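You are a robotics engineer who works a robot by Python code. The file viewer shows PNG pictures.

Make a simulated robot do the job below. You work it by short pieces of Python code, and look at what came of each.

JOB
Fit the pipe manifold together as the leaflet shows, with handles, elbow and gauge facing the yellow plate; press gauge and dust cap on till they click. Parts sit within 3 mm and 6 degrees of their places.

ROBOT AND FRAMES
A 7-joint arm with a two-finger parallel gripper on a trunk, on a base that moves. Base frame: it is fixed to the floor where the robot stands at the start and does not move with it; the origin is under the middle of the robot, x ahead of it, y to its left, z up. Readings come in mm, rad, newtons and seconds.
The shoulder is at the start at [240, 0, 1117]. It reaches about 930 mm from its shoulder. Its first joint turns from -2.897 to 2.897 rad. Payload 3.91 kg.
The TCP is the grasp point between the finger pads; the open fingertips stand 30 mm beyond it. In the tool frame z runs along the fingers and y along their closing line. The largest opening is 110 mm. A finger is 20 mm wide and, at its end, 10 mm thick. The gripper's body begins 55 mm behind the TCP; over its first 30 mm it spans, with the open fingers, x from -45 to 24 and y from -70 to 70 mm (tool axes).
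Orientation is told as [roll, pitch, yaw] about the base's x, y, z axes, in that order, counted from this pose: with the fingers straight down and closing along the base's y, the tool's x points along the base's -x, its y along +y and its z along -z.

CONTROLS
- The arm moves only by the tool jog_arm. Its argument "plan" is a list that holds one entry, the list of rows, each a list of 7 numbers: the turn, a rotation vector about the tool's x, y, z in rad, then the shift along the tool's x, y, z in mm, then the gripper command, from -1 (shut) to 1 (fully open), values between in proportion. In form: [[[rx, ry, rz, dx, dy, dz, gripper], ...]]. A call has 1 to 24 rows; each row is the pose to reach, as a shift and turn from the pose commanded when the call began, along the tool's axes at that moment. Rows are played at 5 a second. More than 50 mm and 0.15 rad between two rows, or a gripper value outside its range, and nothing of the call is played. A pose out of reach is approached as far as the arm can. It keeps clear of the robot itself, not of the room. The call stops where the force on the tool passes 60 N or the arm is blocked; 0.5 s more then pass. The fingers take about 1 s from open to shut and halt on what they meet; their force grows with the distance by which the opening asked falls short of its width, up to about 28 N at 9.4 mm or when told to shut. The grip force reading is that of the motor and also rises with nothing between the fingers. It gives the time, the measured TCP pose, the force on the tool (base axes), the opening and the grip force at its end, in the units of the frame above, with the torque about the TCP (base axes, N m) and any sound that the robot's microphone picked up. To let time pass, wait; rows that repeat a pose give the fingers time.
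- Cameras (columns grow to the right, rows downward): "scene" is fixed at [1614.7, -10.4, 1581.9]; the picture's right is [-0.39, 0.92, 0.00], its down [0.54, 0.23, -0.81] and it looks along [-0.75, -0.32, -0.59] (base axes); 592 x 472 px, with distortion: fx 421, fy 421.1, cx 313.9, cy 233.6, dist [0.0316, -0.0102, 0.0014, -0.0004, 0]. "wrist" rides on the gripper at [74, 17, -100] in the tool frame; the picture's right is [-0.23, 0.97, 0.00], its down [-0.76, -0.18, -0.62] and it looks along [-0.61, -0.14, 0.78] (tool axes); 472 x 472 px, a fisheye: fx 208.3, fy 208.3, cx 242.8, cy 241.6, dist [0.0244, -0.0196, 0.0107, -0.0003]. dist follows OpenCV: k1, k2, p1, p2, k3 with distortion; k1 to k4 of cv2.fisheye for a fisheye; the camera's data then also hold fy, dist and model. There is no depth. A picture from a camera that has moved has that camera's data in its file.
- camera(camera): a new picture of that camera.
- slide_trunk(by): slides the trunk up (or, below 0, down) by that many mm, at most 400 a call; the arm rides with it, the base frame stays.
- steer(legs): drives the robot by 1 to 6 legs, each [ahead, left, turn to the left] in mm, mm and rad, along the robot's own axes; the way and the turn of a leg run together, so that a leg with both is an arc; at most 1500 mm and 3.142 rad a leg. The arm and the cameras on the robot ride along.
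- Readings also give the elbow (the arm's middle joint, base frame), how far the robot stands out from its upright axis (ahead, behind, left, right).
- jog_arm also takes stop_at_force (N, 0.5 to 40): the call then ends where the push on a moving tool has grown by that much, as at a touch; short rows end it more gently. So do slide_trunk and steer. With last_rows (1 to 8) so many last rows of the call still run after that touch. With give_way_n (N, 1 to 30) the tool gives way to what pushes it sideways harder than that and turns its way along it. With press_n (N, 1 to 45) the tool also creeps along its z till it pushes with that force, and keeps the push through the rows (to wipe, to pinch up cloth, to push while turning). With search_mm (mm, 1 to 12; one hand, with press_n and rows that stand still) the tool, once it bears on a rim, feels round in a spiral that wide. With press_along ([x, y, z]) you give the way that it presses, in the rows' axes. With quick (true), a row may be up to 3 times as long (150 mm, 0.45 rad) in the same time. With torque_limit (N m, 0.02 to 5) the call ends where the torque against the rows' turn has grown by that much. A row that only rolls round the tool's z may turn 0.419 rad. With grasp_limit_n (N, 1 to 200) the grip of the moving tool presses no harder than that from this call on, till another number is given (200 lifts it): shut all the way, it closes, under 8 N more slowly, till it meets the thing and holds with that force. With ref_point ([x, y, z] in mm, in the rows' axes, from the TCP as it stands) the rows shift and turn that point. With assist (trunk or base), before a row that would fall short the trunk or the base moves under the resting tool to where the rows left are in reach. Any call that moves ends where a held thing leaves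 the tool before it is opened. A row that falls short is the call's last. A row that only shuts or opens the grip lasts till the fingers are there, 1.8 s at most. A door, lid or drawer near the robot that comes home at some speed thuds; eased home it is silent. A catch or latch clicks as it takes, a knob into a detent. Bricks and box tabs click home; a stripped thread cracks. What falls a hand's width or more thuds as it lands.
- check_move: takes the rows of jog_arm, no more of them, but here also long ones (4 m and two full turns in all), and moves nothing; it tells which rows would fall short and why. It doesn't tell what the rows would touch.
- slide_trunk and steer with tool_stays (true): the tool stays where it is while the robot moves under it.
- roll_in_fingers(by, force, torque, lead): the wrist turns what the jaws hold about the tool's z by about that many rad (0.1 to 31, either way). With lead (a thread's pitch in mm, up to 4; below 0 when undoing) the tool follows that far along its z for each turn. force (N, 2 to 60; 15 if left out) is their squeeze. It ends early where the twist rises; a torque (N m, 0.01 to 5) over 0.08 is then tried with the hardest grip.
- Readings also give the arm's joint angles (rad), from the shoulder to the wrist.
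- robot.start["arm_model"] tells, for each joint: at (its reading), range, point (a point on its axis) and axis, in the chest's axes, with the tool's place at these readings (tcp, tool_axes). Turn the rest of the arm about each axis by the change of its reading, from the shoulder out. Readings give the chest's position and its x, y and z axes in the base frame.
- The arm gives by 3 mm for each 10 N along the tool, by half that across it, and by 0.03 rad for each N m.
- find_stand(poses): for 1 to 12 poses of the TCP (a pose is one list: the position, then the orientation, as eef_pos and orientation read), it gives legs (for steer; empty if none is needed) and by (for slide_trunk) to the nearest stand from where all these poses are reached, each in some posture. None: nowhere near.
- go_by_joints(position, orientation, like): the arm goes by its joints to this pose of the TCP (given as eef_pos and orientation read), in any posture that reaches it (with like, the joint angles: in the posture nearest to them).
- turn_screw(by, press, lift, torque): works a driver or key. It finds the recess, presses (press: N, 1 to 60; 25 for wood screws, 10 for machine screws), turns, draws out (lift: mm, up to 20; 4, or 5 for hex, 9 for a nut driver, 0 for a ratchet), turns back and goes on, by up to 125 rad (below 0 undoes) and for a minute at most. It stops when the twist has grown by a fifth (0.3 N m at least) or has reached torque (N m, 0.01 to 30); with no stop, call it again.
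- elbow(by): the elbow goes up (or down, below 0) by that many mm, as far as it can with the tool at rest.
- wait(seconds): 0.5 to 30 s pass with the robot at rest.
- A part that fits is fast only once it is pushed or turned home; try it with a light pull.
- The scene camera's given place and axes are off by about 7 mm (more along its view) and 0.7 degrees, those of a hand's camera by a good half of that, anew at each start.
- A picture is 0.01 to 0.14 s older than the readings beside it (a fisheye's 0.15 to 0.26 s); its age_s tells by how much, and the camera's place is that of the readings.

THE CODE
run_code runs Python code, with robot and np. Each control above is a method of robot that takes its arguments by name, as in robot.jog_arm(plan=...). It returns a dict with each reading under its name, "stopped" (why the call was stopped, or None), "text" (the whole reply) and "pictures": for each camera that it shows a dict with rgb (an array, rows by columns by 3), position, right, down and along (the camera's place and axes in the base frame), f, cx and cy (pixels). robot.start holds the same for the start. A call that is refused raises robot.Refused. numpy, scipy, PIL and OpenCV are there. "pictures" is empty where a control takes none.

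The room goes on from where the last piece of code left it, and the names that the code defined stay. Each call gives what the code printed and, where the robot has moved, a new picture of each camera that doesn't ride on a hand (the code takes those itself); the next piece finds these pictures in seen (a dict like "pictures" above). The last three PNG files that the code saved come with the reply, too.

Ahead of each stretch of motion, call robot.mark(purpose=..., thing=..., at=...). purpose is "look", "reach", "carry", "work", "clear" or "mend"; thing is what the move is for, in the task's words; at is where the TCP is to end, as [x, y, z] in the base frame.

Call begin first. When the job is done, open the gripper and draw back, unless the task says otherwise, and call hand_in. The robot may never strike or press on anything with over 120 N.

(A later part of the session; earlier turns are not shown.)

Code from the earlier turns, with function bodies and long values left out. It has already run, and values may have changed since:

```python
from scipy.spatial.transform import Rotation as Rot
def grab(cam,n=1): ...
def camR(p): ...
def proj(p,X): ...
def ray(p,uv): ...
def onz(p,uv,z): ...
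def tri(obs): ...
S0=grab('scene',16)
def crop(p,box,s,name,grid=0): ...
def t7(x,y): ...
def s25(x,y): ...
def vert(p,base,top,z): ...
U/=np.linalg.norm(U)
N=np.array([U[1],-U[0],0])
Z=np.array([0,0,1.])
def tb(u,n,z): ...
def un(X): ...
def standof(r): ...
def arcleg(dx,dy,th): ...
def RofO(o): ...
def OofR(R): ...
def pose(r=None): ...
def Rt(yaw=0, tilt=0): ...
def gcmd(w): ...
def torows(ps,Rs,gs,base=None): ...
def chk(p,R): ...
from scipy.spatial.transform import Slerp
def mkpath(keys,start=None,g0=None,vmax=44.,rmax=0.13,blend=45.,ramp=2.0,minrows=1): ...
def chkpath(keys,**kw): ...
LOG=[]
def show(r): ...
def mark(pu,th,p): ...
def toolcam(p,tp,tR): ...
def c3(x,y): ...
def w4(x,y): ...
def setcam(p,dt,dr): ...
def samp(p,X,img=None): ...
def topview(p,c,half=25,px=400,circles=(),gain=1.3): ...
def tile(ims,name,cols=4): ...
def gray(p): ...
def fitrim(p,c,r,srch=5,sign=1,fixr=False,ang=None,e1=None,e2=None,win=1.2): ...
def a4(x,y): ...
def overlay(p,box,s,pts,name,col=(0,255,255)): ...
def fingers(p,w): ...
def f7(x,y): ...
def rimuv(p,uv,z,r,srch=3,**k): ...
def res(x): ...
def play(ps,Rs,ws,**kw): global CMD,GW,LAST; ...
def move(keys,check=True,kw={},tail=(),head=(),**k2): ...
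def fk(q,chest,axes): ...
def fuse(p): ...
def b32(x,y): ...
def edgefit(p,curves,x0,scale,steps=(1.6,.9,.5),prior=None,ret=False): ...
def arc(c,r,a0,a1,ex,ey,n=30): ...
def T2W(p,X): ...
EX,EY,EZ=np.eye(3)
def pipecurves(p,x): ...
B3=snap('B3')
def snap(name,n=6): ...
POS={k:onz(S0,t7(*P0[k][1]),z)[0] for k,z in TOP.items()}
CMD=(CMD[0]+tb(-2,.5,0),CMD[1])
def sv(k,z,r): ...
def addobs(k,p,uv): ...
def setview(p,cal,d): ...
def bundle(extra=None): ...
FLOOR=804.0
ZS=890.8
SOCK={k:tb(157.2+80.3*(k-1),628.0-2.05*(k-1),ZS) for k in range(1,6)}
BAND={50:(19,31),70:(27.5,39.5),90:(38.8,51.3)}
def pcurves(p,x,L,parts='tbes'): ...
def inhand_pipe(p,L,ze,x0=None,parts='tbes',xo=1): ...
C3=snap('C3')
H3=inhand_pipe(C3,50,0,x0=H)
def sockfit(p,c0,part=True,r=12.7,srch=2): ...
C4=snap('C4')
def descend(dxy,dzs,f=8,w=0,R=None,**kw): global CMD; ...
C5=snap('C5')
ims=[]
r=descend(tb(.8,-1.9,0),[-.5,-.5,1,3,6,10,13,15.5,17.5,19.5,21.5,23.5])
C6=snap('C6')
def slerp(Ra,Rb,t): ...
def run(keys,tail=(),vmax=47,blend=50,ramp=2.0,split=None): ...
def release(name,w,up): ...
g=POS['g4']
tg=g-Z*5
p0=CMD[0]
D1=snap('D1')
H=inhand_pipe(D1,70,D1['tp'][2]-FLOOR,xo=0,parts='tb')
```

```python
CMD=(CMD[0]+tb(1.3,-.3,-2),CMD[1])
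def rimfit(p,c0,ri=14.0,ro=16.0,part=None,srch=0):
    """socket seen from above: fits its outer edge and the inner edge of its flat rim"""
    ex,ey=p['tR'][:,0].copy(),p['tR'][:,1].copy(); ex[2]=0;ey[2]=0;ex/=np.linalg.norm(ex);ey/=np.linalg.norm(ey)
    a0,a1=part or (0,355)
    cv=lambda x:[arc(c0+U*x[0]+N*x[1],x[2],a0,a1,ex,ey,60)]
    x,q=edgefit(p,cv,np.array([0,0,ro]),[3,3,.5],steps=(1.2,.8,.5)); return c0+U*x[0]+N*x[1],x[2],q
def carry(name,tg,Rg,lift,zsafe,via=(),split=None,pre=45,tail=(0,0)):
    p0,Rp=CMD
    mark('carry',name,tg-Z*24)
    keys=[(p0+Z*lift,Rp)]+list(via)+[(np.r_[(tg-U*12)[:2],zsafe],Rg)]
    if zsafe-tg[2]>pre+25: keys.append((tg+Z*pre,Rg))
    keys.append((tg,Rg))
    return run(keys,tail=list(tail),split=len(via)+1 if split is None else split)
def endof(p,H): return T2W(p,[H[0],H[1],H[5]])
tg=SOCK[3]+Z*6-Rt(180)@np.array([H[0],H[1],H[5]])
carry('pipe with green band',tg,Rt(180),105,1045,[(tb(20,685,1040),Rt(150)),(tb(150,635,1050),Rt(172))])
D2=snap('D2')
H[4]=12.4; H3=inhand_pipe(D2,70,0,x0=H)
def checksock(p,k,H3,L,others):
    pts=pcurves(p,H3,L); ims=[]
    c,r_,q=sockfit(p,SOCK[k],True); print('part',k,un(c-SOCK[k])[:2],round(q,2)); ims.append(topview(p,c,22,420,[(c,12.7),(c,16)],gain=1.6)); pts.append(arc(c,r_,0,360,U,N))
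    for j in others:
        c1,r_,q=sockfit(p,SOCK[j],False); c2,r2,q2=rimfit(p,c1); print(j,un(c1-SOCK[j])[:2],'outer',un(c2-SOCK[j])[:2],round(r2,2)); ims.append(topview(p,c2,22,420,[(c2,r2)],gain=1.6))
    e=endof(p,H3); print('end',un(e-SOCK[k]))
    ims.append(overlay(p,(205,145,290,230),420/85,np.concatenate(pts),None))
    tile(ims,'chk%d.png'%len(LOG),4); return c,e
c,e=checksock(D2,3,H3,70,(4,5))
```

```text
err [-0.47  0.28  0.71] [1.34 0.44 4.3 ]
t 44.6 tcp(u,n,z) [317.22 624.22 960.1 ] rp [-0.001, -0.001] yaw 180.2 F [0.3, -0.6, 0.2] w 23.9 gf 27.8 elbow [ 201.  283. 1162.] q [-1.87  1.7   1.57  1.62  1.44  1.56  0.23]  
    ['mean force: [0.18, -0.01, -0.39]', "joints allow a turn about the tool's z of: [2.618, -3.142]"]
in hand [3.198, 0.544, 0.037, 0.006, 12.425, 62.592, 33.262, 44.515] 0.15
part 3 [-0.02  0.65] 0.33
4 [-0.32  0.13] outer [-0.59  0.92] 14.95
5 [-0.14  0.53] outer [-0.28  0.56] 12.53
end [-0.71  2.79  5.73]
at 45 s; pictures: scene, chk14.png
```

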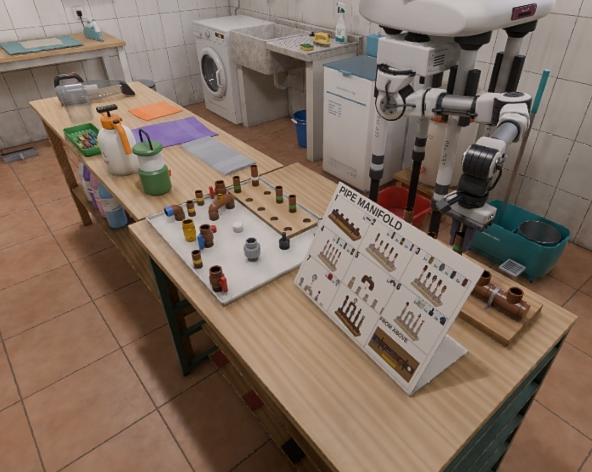

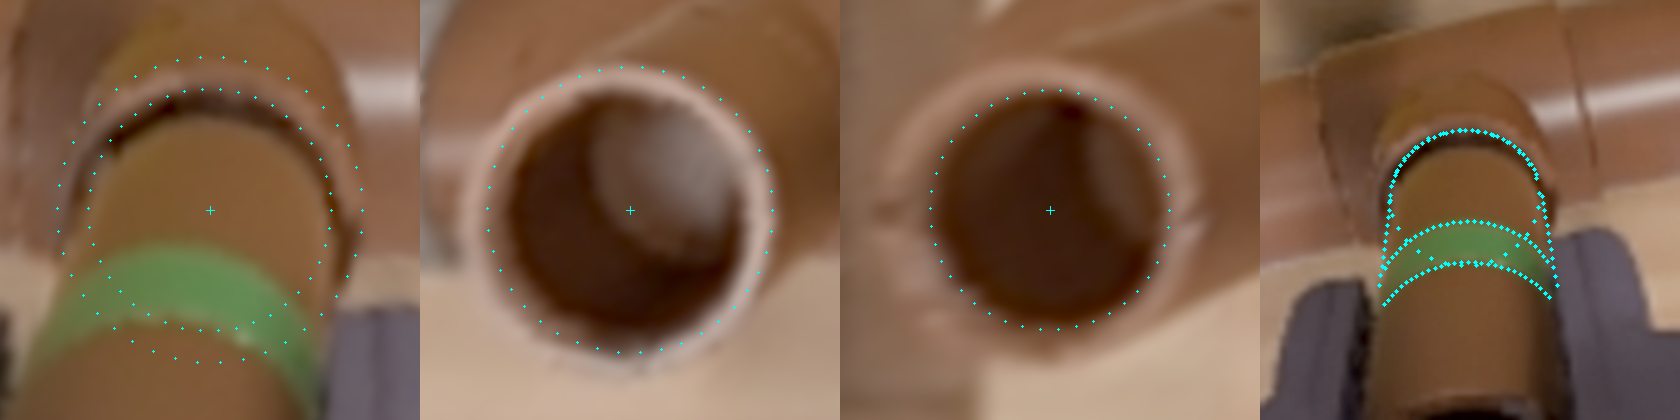

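```python
def inhand_pipe(p,L,ze,x0=None,parts='tbes',xo=1,steps=(2.5,1.6,.9,.5),sc=[3,1,.01,.005,.2,.3,1.5,1.5]):
    x0=np.array([xo,0,0,0,12.3,ze,*BAND[L]]) if x0 is None else x0
    x,q=edgefit(p,lambda x:pcurves(p,x,L,parts),x0,sc,steps=steps); print('in hand',x.round(3).tolist(),round(q,2)); return x
H3=inhand_pipe(D2,70,0,x0=H,parts='tbe',steps=(.7,.5,.5))
print('end',un(endof(D2,H3)-SOCK[3]))
c=SOCK[3]+tb(0,.5,0)
tile([overlay(D2,(215,150,280,215),10,np.concatenate(pcurves(D2,H3,70,'be')+[arc(c,12.7,0,360,U,N),arc(c,16,0,360,U,N)]),None),overlay(D2,(215,150,280,215),10,[],None)],'d2.png')
```

```text
in hand [0.415, -0.031, -0.003, 0.0, 12.515, 62.598, 30.036, 42.536] 0.14
end [-0.15  0.01  5.73]
at 45 s; pictures: d2.png
```

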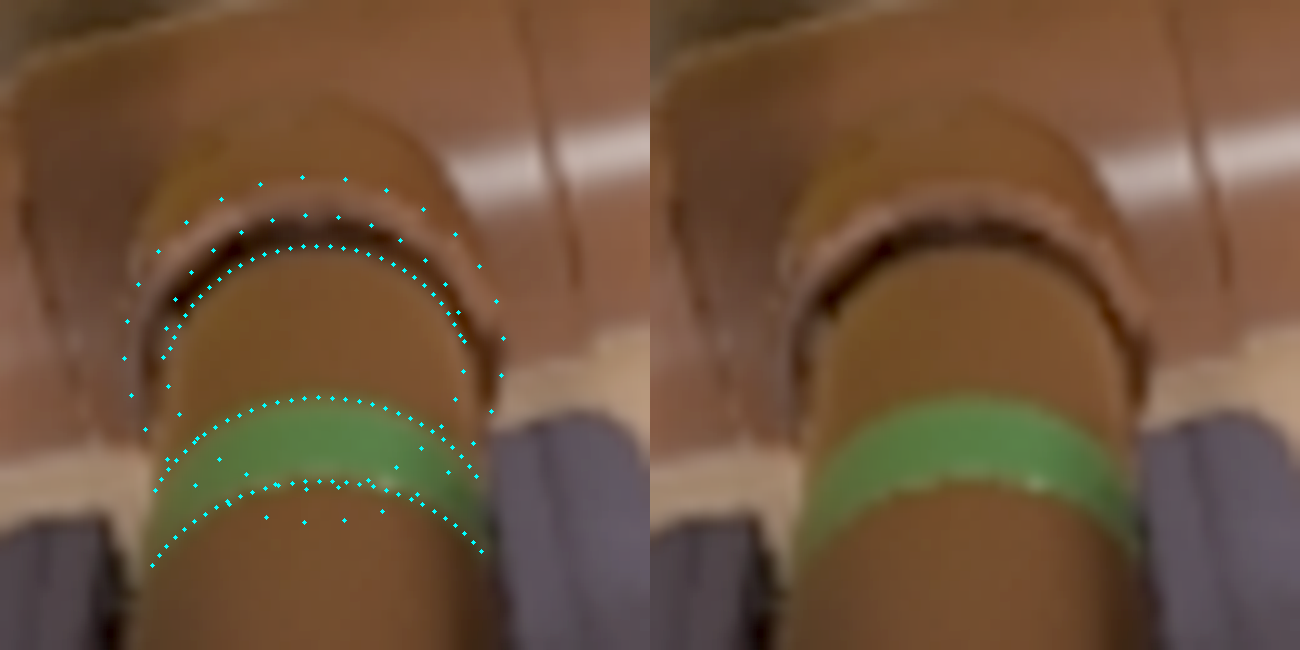

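```python
BAND={50:(19,31.3),70:(29,41.3),90:(39,51.3)}
def insert(dxy,gap,depth=18,f=10,extra=7,**kw):
    tot=gap+depth; dz=[min(1.5,gap*.3),min(3.5,gap*.7)]
    while dz[-1]<tot-5: dz.append(dz[-1]+(3 if dz[-1]<gap+3 else 4.5))
    while dz[-1]<tot+extra: dz.append(dz[-1]+2.2)
    return descend(dxy,dz,f=f,**kw)
r=insert(tb(0,0,0),5.7)
print('depth',ZS-(r['eef_pos'][2]-H3[5]),r['wrist_torque'])
D3=snap('D3')
_=overlay(D3,(140,140,340,270),6,[],'d3.png')
```

```text
t 47.4 tcp(u,n,z) [317.89 623.77 935.6 ] rp [-0.002, -0.001] yaw 180.1 F [-0.4, 0.4, 3.1] w 23.9 gf 27.7 elbow [ 202.  283. 1154.] q [-1.87  1.67  1.61  1.63  1.47  1.53  0.23] STOP stopped in row 11: the force on the tool changed by as much as was asked; the commanded pose now lies on the row's line, as far along as the tool got
    ["joints allow a turn about the tool's z of: [2.618, -3.142]", "stopped in row 11: the force on the tool changed by as much as was asked; the commanded pose now lies on the row's line, as far along as the tool got"]
depth 17.79803403101596 [0.06, 0.07, 0.01]
at 47 s; pictures: scene, d3.png
```

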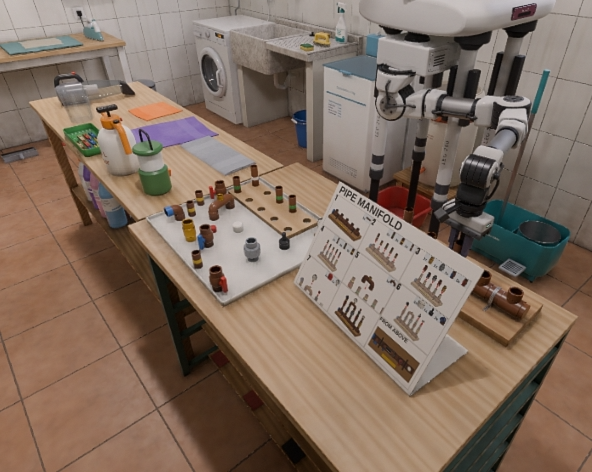

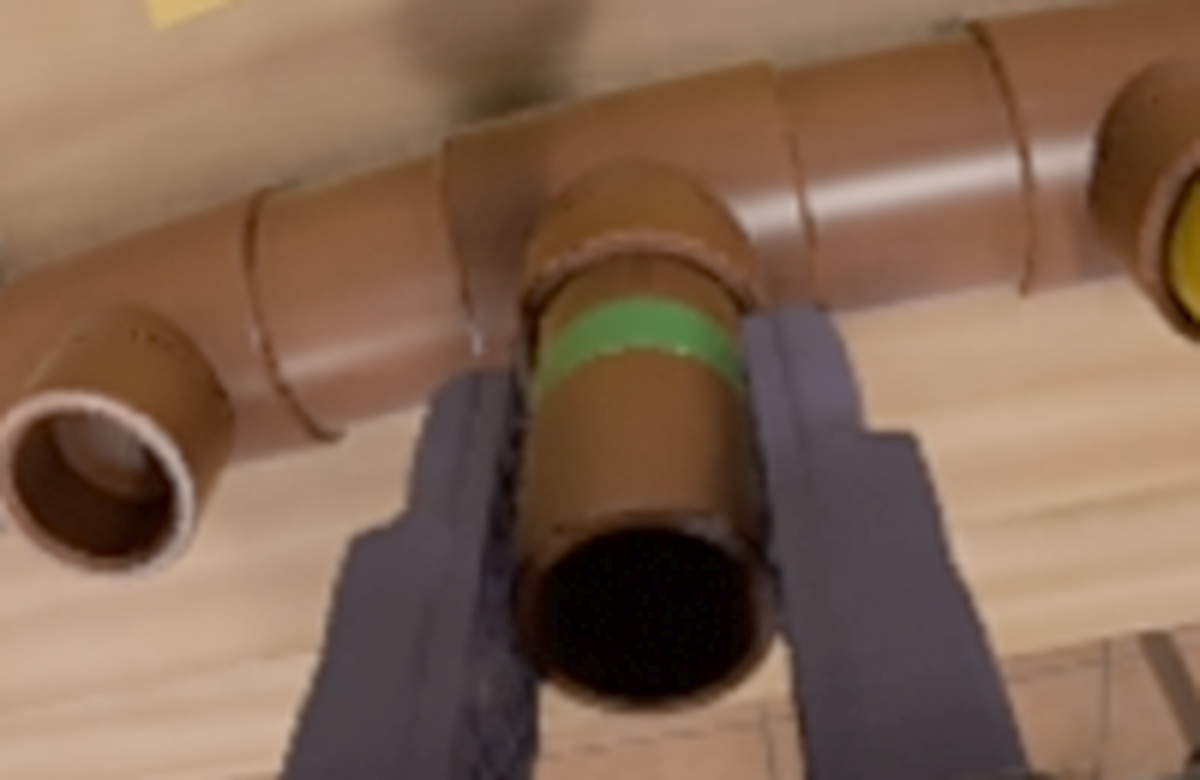

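```python
def adapt(k=.5):
    global CMD
    p,R=pose(); CMD=(CMD[0]+k*(p-CMD[0]),CMD[1])
def goback(name,tg,Rg,w,zsafe,via,pre=75,close=True,split=None):
    p0,Rp=CMD; mark('reach',name,tg)
    keys=[(np.r_[p0[:2],zsafe],Rp,w)]+list(via)+[(tg+Z*pre,Rg,w),(tg,Rg,w)]
    return run(keys,tail=[w,0] if close else [w,w],split=len(keys)-2 if split is None else split)
release('pipe with green band',44,70); adapt()
goback('second pipe with green band',POS['g1']-Z*5,Rt(165),46,1025,[(tb(130,635,1025),Rt(178)),(tb(-130,730,1000),Rt(172))])
E1=snap('E1'); adapt()
H=inhand_pipe(E1,70,E1['tp'][2]-FLOOR,xo=0,parts='tb',sc=[3,1,.01,.005,.15,.5,.3,.3])
_=overlay(E1,(0,0,472,310),3.2,np.concatenate(pcurves(E1,H,70,'tb')),'e1.png')
```

```text
err [ 1.  -0.8  0.6] [ 2.24 -0.01  2.3 ]
t 48.1 tcp(u,n,z) [318.7  623.14 936.2 ] rp [-0.002, -0.001] yaw 180.1 F [-0.5, 0.4, 0.0] w 43.8 gf 0.0 elbow [ 199.  281. 1151.] q [-1.87  1.67  1.61  1.63  1.48  1.53  0.23]  
    ['mean force: [0.16, 0.21, 1.61]', "joints allow a turn about the tool's z of: [2.618, -3.142]"]
  err [ 1.38 -2.21  0.59] [-0.83  2.08  3.1 ]
t 53.8 tcp(u,n,z) [-444.25  804.87  870.4 ] rp [0.002, -0.001] yaw 165.2 F [0.4, 0.1, 0.3] w 24.0 gf 27.6 elbow [-103.  707. 1156.] q [-0.23  1.7   1.81  1.64  1.45  1.33 -1.13]  
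    ['mean force: [0.1, -0.15, -0.25]', "joints allow a turn about the tool's z of: [4.014, -1.92]"]
in hand [1.57, -0.059, -0.002, 0.001, 12.458, 67.014, 29.09, 41.195] 0.11
at 54 s; pictures: scene, e1.png
```

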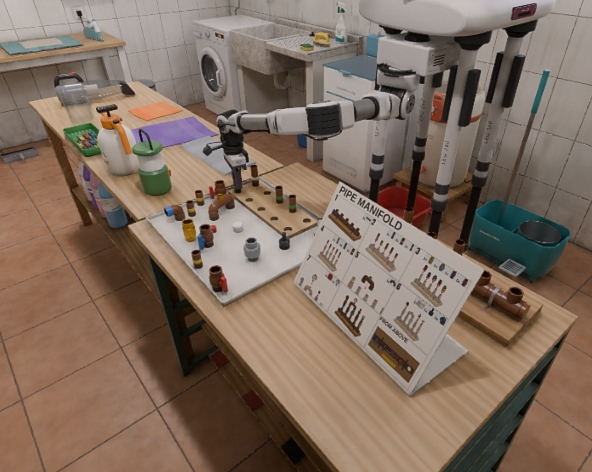

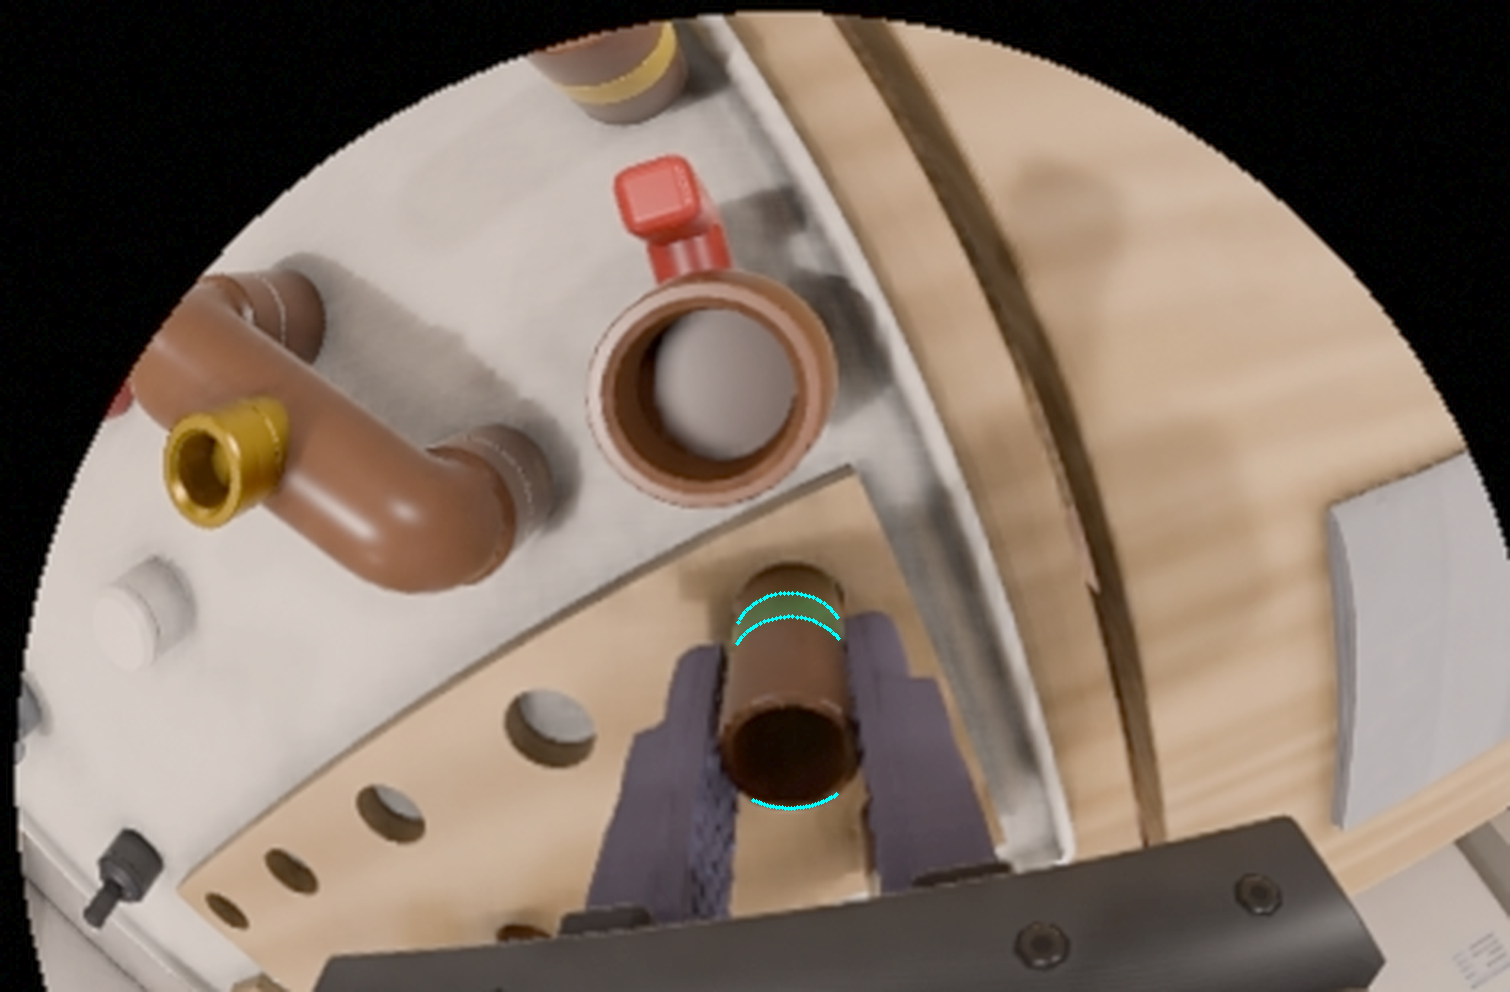

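```python
tg=SOCK[4]+tb(0,.3,0)+Z*6-Rt(180)@np.array([H[0],H[1],H[5]])
carry('second pipe with green band',tg,Rt(180),125,1050,[(tb(-130,735,1030),Rt(172)),(tb(130,640,1055),Rt(178))])
E2=snap('E2')
H3=inhand_pipe(E2,70,0,x0=H,parts='tbe',steps=(.7,.5,.5),sc=[3,1,.01,.005,.15,.5,.3,.3])
def check2(p,k,H3,L,others):
    o=[]
    for j in others:
        c1,r_,q=sockfit(p,SOCK[j],False); o.append(c1-SOCK[j]); print('socket',j,un(c1-SOCK[j])[:2])
    c,r_,q=sockfit(p,SOCK[k],True); print('own',un(c-SOCK[k])[:2],round(q,2))
    e=endof(p,H3); print('end',un(e-SOCK[k]))
    c=SOCK[k]+(np.mean(o,0) if o else 0)
    tile([overlay(p,(210,150,285,225),9,np.concatenate(pcurves(p,H3,L,'be')+[arc(c,12.7,0,360,U,N),arc(c,16,0,360,U,N)]),None),overlay(p,(210,150,285,225),9,[],None)],'chk%d.png'%len(LOG))
check2(E2,4,H3,70,(5,))
```

```text
err [1.52 0.26 1.5 ] [-1.8  -1.33 -4.7 ]
t 59.0 tcp(u,n,z) [ 387.56  620.84 1051.5 ] rp [0.001, 0.002] yaw 179.7 F [0.4, 0.0, -0.8] w 23.7 gf 28.6 elbow [ 200.  318. 1190.] q [-1.77  1.76  1.45  1.28  1.42  1.74  0.46]  
    ["joints allow a turn about the tool's z of: [2.443, -3.491]"]
  err [-0.33  1.06  1.49] [-1.8  -1.33 -4.7 ]
t 60.3 tcp(u,n,z) [397.71 621.64 965.3 ] rp [0.001, 0.002] yaw 179.7 F [-0.7, 0.3, -0.5] w 23.7 gf 28.3 elbow [ 208.  311. 1148.] q [-1.78  1.65  1.54  1.3   1.5   1.62  0.47]  
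    ['mean force: [-0.08, 0.12, 0.0]', "joints allow a turn about the tool's z of: [2.443, -3.491]"]
in hand [2.617, 0.267, -0.006, 0.001, 12.358, 67.323, 29.014, 41.449] 0.07
socket 5 [-0.5   0.12]
own [-0.73  0.86] 0.28
end [-0.73  1.28  7.27]
at 60 s; pictures: scene, chk17.png
```

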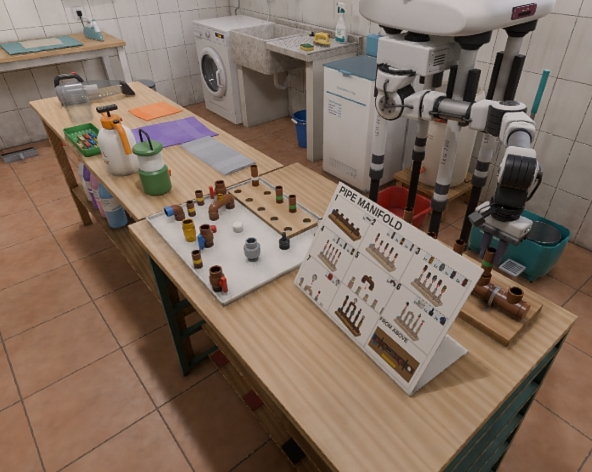

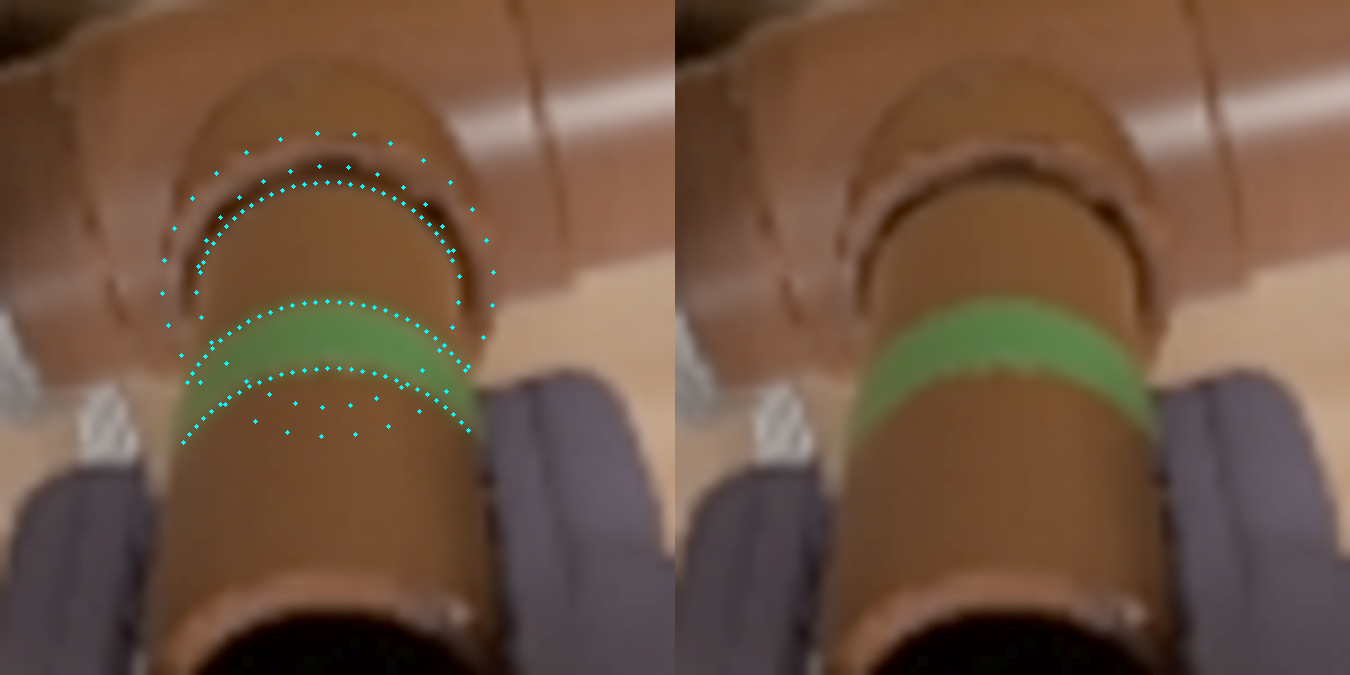

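```python
r=insert(tb(0.1,-1.0,0),7.3)
print('depth',ZS-(r['eef_pos'][2]-H3[5]),r['wrist_torque'])
E3=snap('E3')
_=overlay(E3,(140,140,340,270),5,[],'e3.png')
```

```text
t 63.0 tcp(u,n,z) [397.71 620.97 942.7 ] rp [-0.001, -0.002] yaw 179.8 F [-1.8, 0.4, 2.9] w 23.7 gf 28.2 elbow [ 205.  314. 1137.] q [-1.78  1.62  1.56  1.31  1.52  1.59  0.46] STOP stopped in row 11: the force on the tool changed by as much as was asked; the commanded pose now lies on the row's line, as far along as the tool got
    ["joints allow a turn about the tool's z of: [2.443, -3.491]", "stopped in row 11: the force on the tool changed by as much as was asked; the commanded pose now lies on the row's line, as far along as the tool got"]
depth 15.423155114085375 [0.03, 0.11, 0.02]
at 63 s; pictures: scene, e3.png
```

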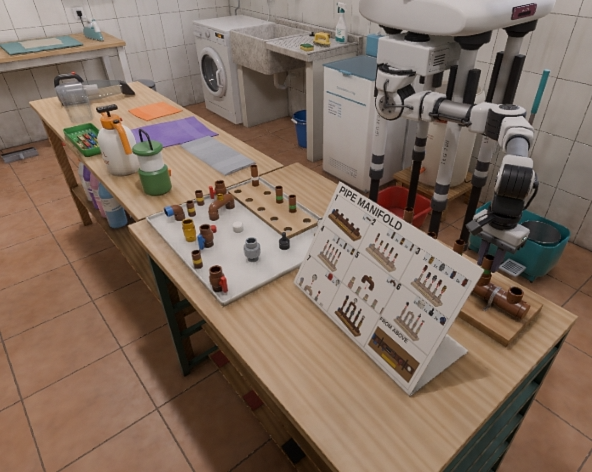

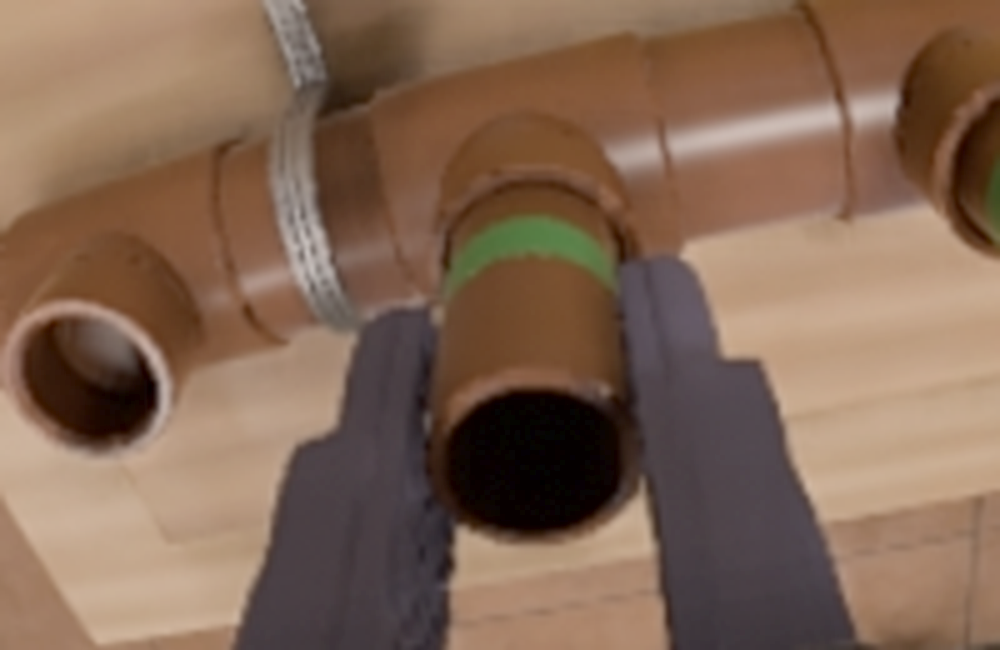

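```python
def seat(p,L,x0,name=None,h0=18,ri=13.7):
    x=inhand_pipe(p,L,0,x0=x0,parts='tb',steps=(1.5,.7,.5),sc=[3,1,.003,.003,.1,3,.1,.1])
    cv=lambda h:[T2W(p,arc(np.array([x[0]-x[2]*h[0],x[1]-x[3]*h[0],x[5]-h[0]]),ri,-40,60,EX,EY))]
    h,q=edgefit(p,cv,np.array([h0]),[5],steps=(.6,.5,.5)); print('rim over end',h)
    return overlay(p,(210,150,285,265),7,np.concatenate(cv(h)+pcurves(p,x,L,'tb')),None)
tile([seat(D3,70,np.array([.4,0,0,0,12.4,62.6,29,41.3])),seat(E3,70,np.array([2.4,0,0,0,12.4,67.3,29,41.3]))],'e4.png')
```

```text
in hand [-0.067, -0.095, 0.001, -0.0, 12.377, 63.266, 28.964, 41.578] 0.1
rim over end [16.84]
in hand [1.752, -0.014, 0.0, -0.0, 12.375, 70.21, 28.978, 41.735] 0.1
rim over end [16.75]
at 63 s; pictures: e4.png
```

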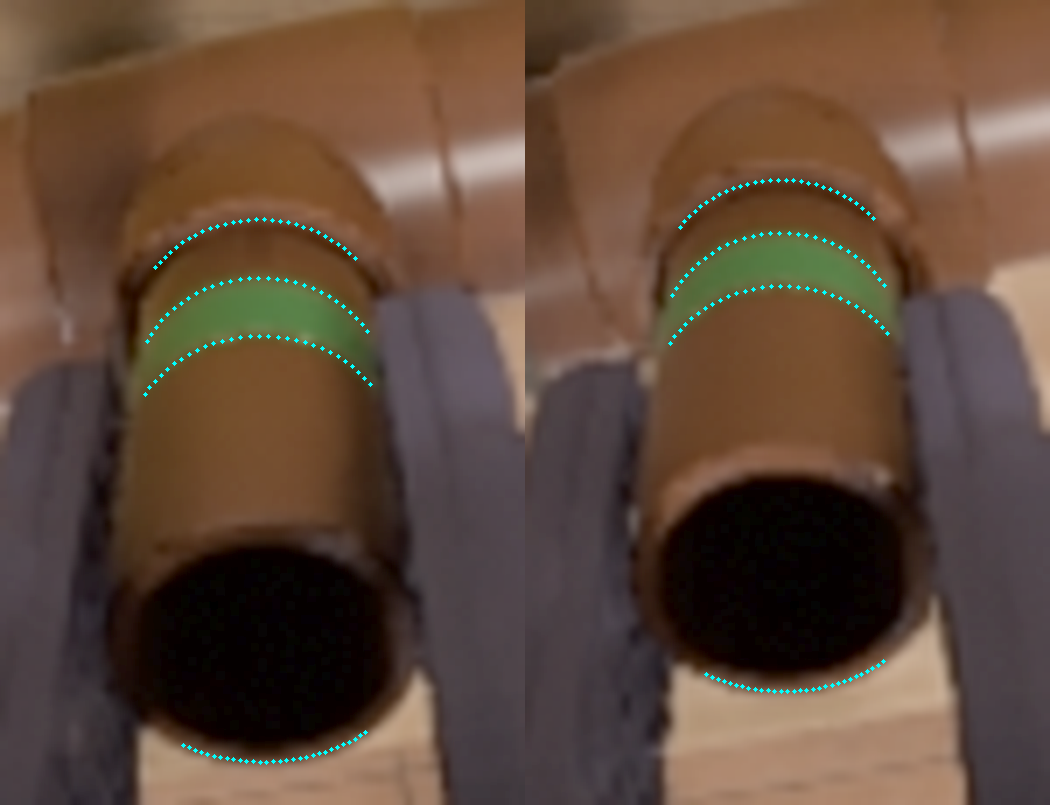

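```python
release('second pipe with green band',44,70); adapt()
goback('second short pipe with yellow band',POS['y1']+Z*4,Rt(170),46,1025,[(tb(130,635,1025),Rt(178)),(tb(-130,750,1000),Rt(174))])
F1=snap('F1'); adapt()
H=inhand_pipe(F1,50,F1['tp'][2]-FLOOR,xo=0,parts='tbe',sc=[3,1,.005,.005,.1,1,.2,.2])
_=overlay(F1,(0,0,472,310),3.2,np.concatenate(pcurves(F1,H,50,'tbe')),'f1.png')
```

```text
err [-0.78  2.91 -1.5 ] [ 1.8   1.33 -3.7 ]
t 63.7 tcp(u,n,z) [397.36 622.49 941.2 ] rp [-0.001, -0.002] yaw 179.8 F [-0.7, -0.4, 0.4] w 43.7 gf 0.1 elbow [ 205.  314. 1138.] q [-1.78  1.62  1.57  1.31  1.52  1.59  0.46]  
    ['mean force: [-0.23, 0.11, 1.29]', "joints allow a turn about the tool's z of: [2.443, -3.491]"]
Traceback (most recent call last):
  File "code40", line 3, in <module>
    goback('second short pipe with yellow band',POS['y1']+Z*4,Rt(170),46,1025,[(tb(130,635,1025),Rt(178)),(tb(-130,750,1000),Rt(174))])
    ~~~~~~^^^^^^^^^^^^^^^^^^^^^^^^^^^^^^^^^^^^^^^^^^^^^^^^^^^^^^^^^^^^^^^^^^^^^^^^^^^^^^^^^^^^^^^^^^^^^^^^^^^^^^^^^^^^^^^^^^^^^^^^^^^^^
  File "code36", line 8, in goback
    return run(keys,tail=[w,0] if close else [w,w],split=len(keys)-2 if split is None else split)
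  File "code32", line 8, in run
    r=move(keys[:split+1],vmax=vmax,blend=blend,ramp=ramp); assert not r['stopped']
  File "code15", line 14, in move
    assert len(ps)<=24,len(ps)
           ^^^^^^^^^^^
AssertionError: 25
at 64 s; pictures: scene
```

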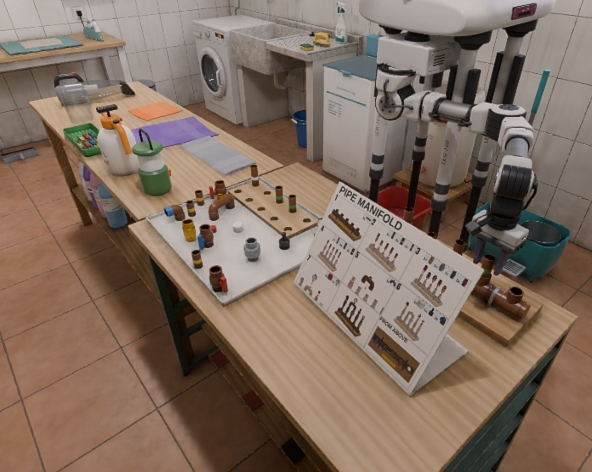

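```python
def fits(keys,ntail,vmax,blend):
    for v,rp in ((vmax,2.0),(max(vmax,49.7) if vmax>40 else vmax,2.0),(49.7 if vmax>40 else vmax,1.5),(49.7 if vmax>40 else vmax,1.2)):
        if len(mkpath(keys,start=CMD,vmax=v,blend=blend,ramp=rp)[0])+ntail<=24: return dict(vmax=v,ramp=rp,blend=blend)
def run(keys,tail=(),vmax=47,blend=50,split=None):
    o=fits(keys,len(tail),vmax,blend)
    if o: return move(keys,tail=tail,**o)
    split=len(keys)-2 if split is None else split
    while not fits(keys[:split+1],0,vmax,blend): split-=1
    r=move(keys[:split+1],**fits(keys[:split+1],0,vmax,blend)); assert not r['stopped']
    return run(keys[split+1:],tail=tail,vmax=44,blend=blend)
goback('second short pipe with yellow band',POS['y1']+Z*4,Rt(170),46,1025,[(tb(130,635,1025),Rt(178)),(tb(-130,750,1000),Rt(174))])
F1=snap('F1'); adapt()
H=inhand_pipe(F1,50,F1['tp'][2]-FLOOR,xo=0,parts='tbe',sc=[3,1,.005,.005,.1,1,.2,.2])
_=overlay(F1,(0,0,472,310),3.2,np.concatenate(pcurves(F1,H,50,'tbe')),'f1.png')
```

```text
err [-3.31  1.4  -0.44] [-0.01  5.    2.84]
t 68.9 tcp(u,n,z) [-479.81  939.14  932.1 ] rp [0.003, -0.004] yaw 170.2 F [0.6, -0.2, 0.0] w 45.6 gf 0.1 elbow [-204.  707. 1153.] q [ 0.04  1.68  1.74  0.93  1.38  1.5  -0.79]  
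    ["joints allow a turn about the tool's z of: [3.665, -2.269]"]
  err [-1.48  0.14 -1.74] [1.59 3.8  2.84]
t 70.7 tcp(u,n,z) [-477.98  937.88  855.8 ] rp [0.001, -0.004] yaw 170.2 F [0.3, -0.1, -0.1] w 24.1 gf 28.3 elbow [-202.  708. 1117.] q [ 0.04  1.58  1.79  0.93  1.43  1.4  -0.79]  
    ['mean force: [0.0, -0.09, 0.06]', "joints allow a turn about the tool's z of: [3.665, -2.269]"]
in hand [-1.279, -0.169, -0.004, 0.008, 12.283, 52.585, 19.008, 31.3] 0.12
at 71 s; pictures: scene, f1.png
```

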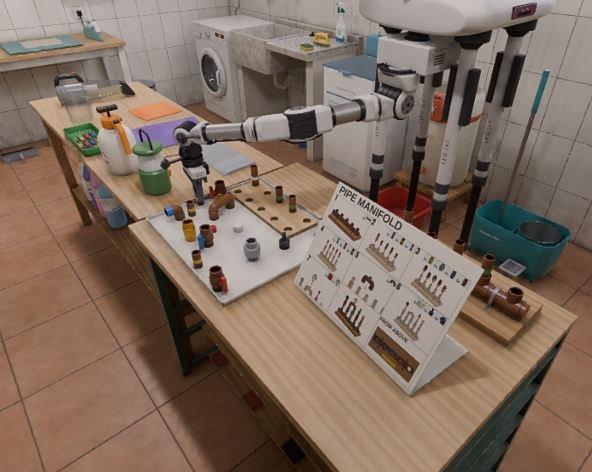

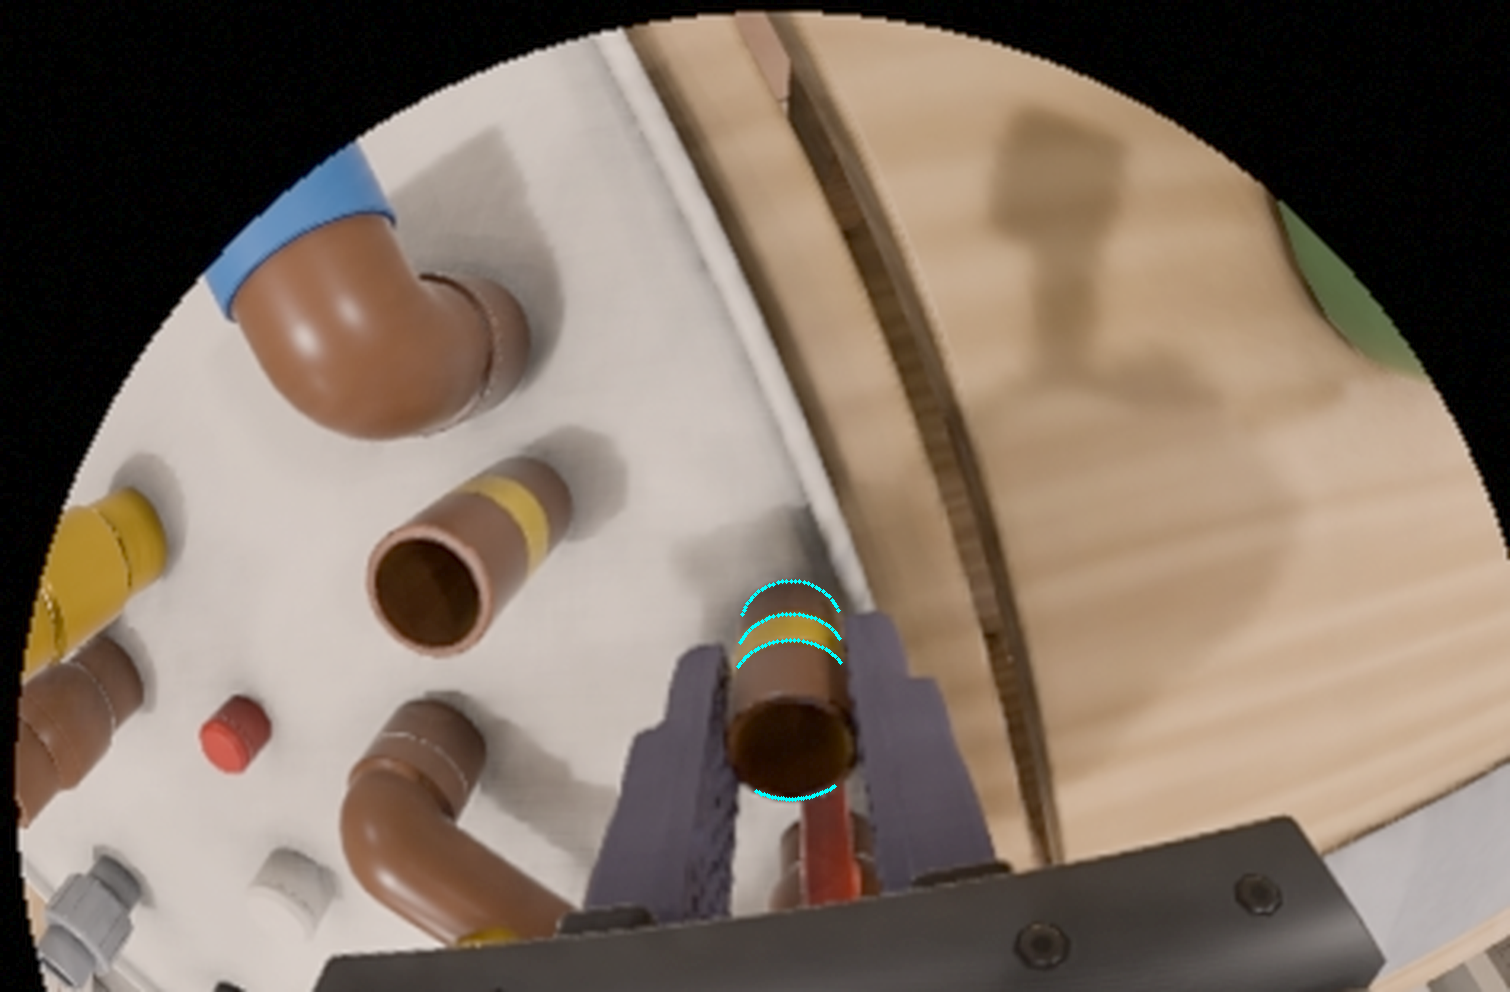

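```python
print('lantern',un(onz(S0,[s25(352,462),s25(428,455),s25(392,487)],802)), un(vert(S0,s25(391,462),s25(370,370),802)[1]))
tg=SOCK[5]+tb(0.5,0,0)+Z*6-Rt(180)@np.array([H[0],H[1],H[5]])
carry('second short pipe with yellow band',tg,Rt(180),105,1025,[(tb(-130,750,1020),Rt(174)),(tb(130,640,1045),Rt(178))])
F2=snap('F2')
H3=inhand_pipe(F2,50,0,x0=H,parts='tb',steps=(1.5,.7,.5,.5),sc=[3,1,.005,.005,.1,2,.1,.1])
def sockfit(p,c0,part=True,r=12.7,srch=2):
    ex,ey=p['tR'][:,0],p['tR'][:,1]
    c,r_,q=fitrim(p,c0,13.6 if part else r,srch,fixr=part,ang=np.radians(np.linspace(-70,90,50)) if part else None,e1=ex-Z*ex[2],e2=ey-Z*ey[2]); return c,r_,q
check2(F2,5,H3,50,())
```

```text
lantern [[-744.35 1041.41  802.  ]
 [-692.06  946.61  802.  ]
 [-637.37 1026.93  802.  ]] [-706.42  994.71  948.6 ]
  err [ 1.06 -0.67  2.7 ] [ 0.42 -3.58 -4.69]
t 76.1 tcp(u,n,z) [ 467.79  620.41 1027.7 ] rp [-0.002, 0.003] yaw 179.7 F [-0.3, 0.3, 0.1] w 24.1 gf 27.8 elbow [ 203.  378. 1177.] q [-1.6   1.73  1.5   0.84  1.5   1.72  0.74]  
    ["joints allow a turn about the tool's z of: [2.269, -3.665]"]
  err [3.46 0.79 3.22] [ 0.43 -3.58 -2.69]
t 77.2 tcp(u,n,z) [482.19 621.86 952.6 ] rp [-0.002, 0.003] yaw 179.8 F [-0.5, -0.6, -0.6] w 24.1 gf 27.8 elbow [ 208.  387. 1137.] q [-1.57  1.63  1.55  0.8   1.54  1.62  0.77]  
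    ['mean force: [0.02, 0.28, -0.48]', "joints allow a turn about the tool's z of: [2.094, -3.665]"]
in hand [-1.859, -0.827, -0.003, -0.022, 12.244, 54.265, 18.994, 31.91] 0.12
own [-0.35  1.63] 0.18
end [4.29 0.16 7.61]
at 77 s; pictures: scene, chk20.png
```

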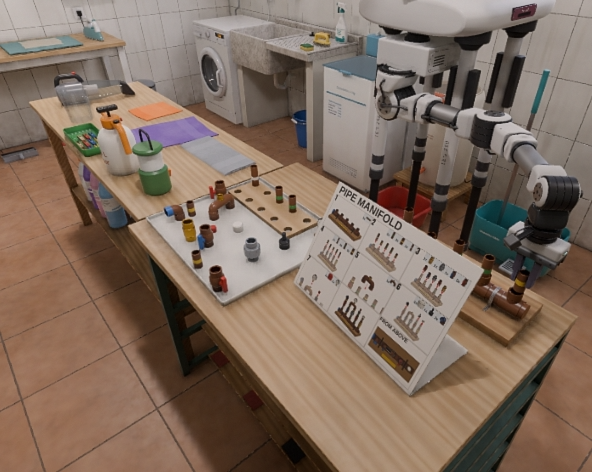

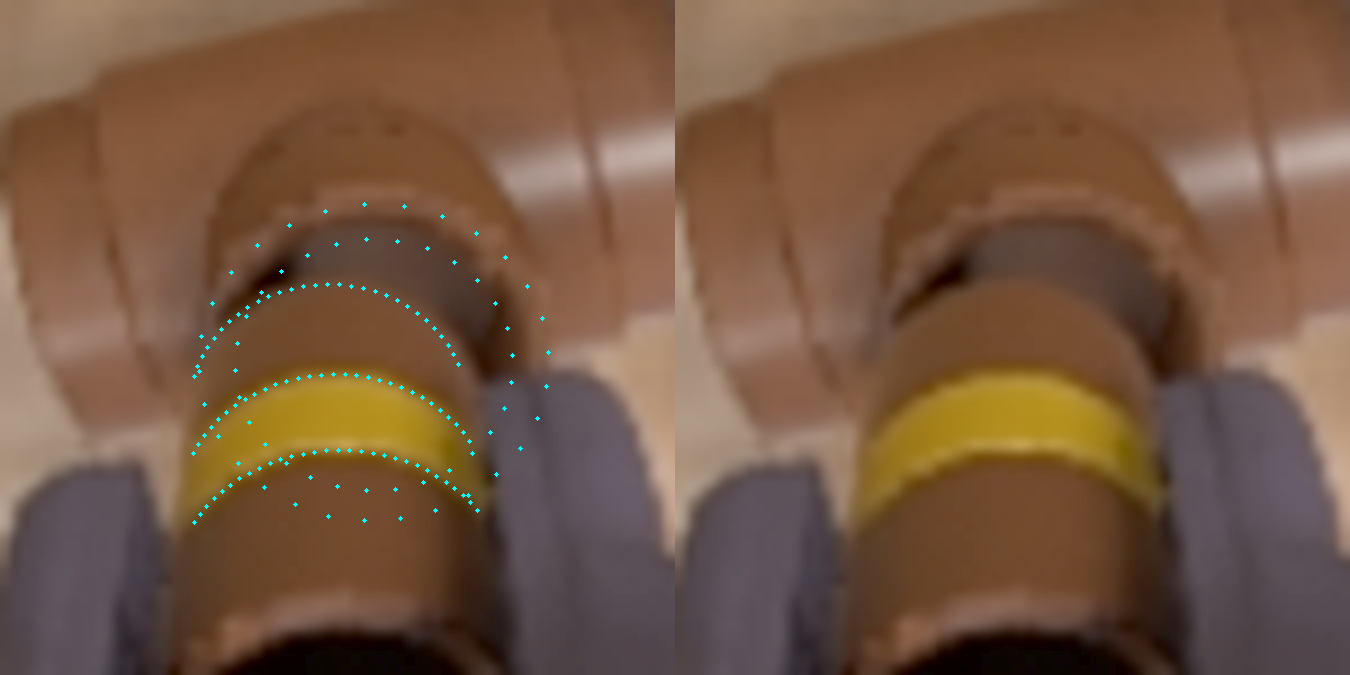

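```python
H3=inhand_pipe(F2,50,0,x0=H,parts='tbe',steps=(1.2,.7,.5,.5),sc=[3,.3,.005,.002,.1,2,.1,.1])
c,r_,q=sockfit(F2,SOCK[5],True); e=endof(F2,H3); print(un(c-SOCK[5]),un(e-SOCK[5]))
tile([topview(F2,c,24,600,[(c,13.6),(c,16)],gain=1.6),overlay(F2,(210,150,285,225),8,np.concatenate(pcurves(F2,H3,50,'be')),None)],'f2.png')
```

```text
in hand [-2.379, -0.234, 0.023, 0.007, 12.264, 56.437, 19.006, 31.34] 0.12
[-0.35  1.63  0.  ] [ 3.7  -0.36  5.44]
at 77 s; pictures: f2.png
```

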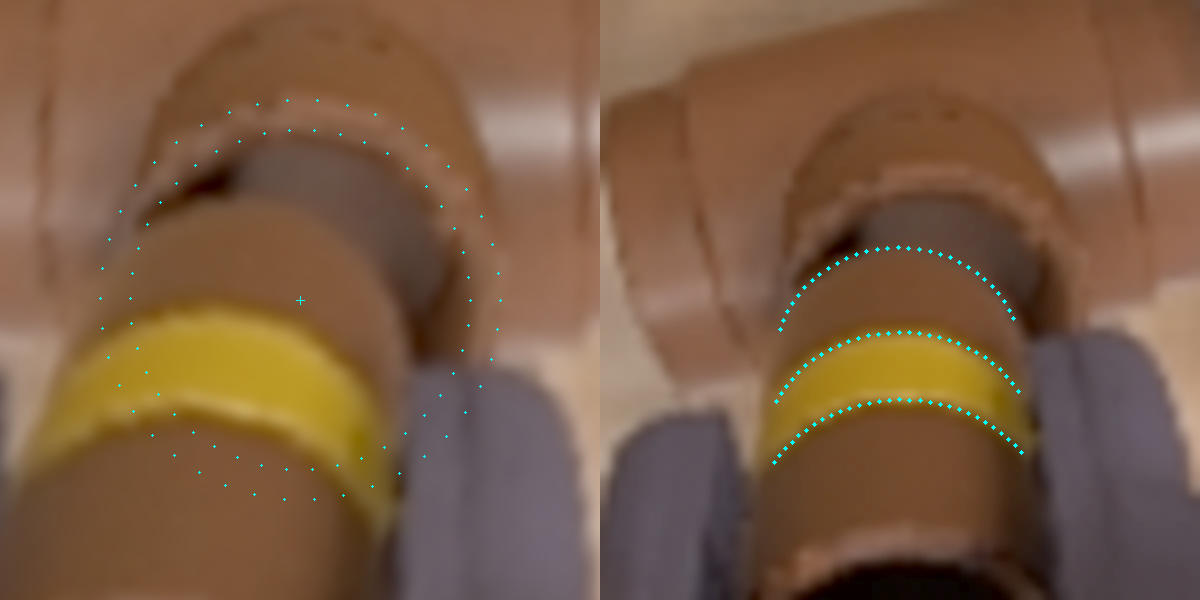

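```python
def nudge(e,dz,R=None,w=0):
    p0,Rc=CMD; Rn=Rc if R is None else R
    fr=[.2,.5,.8,1,1,1]
    return play([p0+(e-Z*dz)*f for f in fr],[slerp(Rc,Rn,f) for f in fr],[w]*len(fr))
nudge(tb(-3.6,.3,0),4)
F3=snap('F3')
c,r_,q=sockfit(F3,SOCK[5],True); e=endof(F3,H); print(un(c-SOCK[5]),un(e-SOCK[5]))
tile([topview(F3,c,24,600,[(c,13.6),(c,16)],gain=1.6),overlay(F3,(210,150,285,225),8,np.concatenate(pcurves(F3,H,50,'be')),None)],'f3.png')
```

```text
err [0.67 0.24 1.52] [-1.36 -2.68 -2.7 ]
t 78.7 tcp(u,n,z) [475.8  621.62 946.9 ] rp [0.0, 0.003] yaw 179.8 F [0.2, -0.1, -0.1] w 24.1 gf 27.9 elbow [ 205.  381. 1135.] q [-1.6   1.62  1.55  0.85  1.55  1.61  0.74]  
    ['mean force: [-0.06, 0.06, -0.17]', "joints allow a turn about the tool's z of: [2.269, -3.665]"]
[-1.12  0.83  0.  ] [-3.32  0.41  3.12]
at 79 s; pictures: scene, f3.png
```

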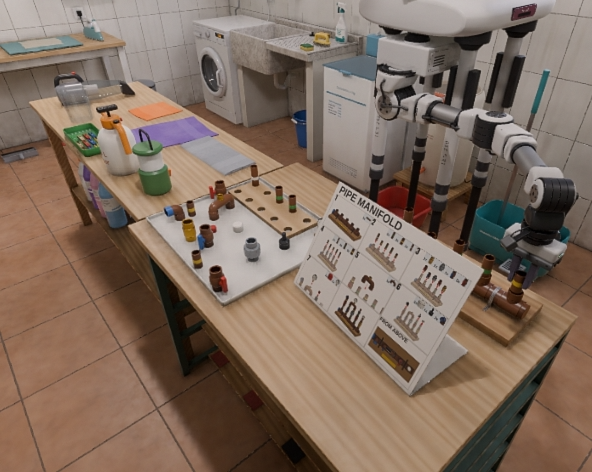

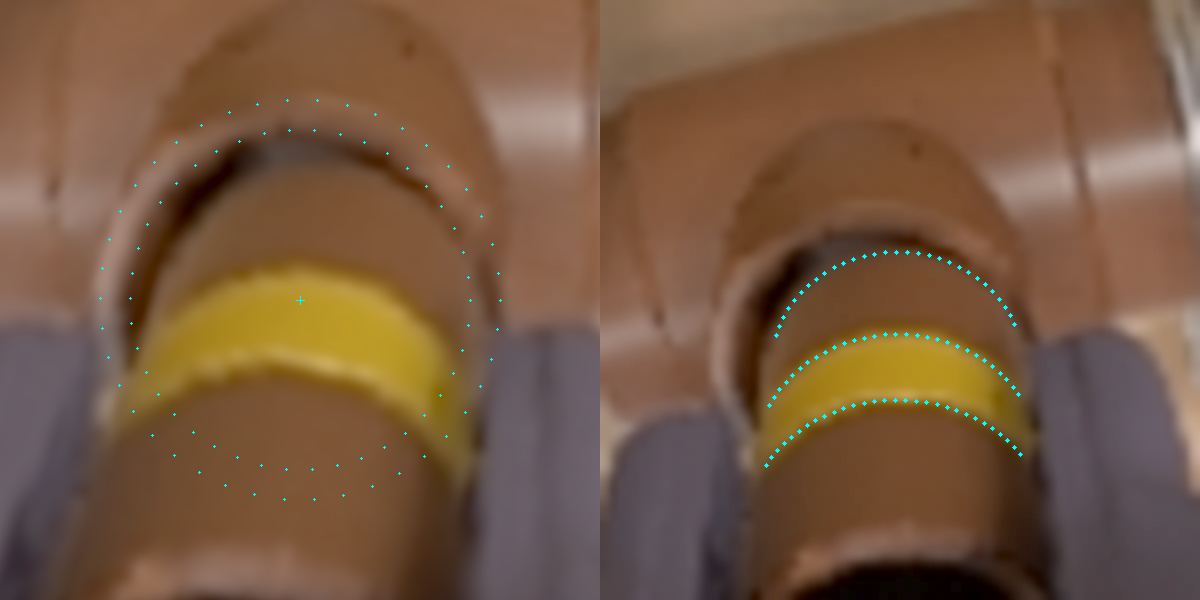

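```python
r=insert(tb(1.0,.2,0),3.5)
print('depth',ZS-(r['eef_pos'][2]-H[5]),r['wrist_torque'])
F4=snap('F4')
_=overlay(F4,(140,140,340,270),5,[],'f4.png')
```

```text
t 80.5 tcp(u,n,z) [476.07 621.71 940.8 ] rp [-0.001, -0.002] yaw 179.9 F [0.2, 0.7, 1.3] w 24.1 gf 28.7 elbow [ 207.  379. 1131.] q [-1.59  1.61  1.56  0.84  1.55  1.61  0.74] STOP stopped in row 6: the force on the tool changed by as much as was asked; the commanded pose now lies on the row's line, as far along as the tool got
    ["joints allow a turn about the tool's z of: [2.269, -3.665]", "stopped in row 6: the force on the tool changed by as much as was asked; the commanded pose now lies on the row's line, as far along as the tool got"]
depth 2.5849691681788727 [0.03, 0.03, 0.0]
at 80 s; pictures: scene, f4.png
```

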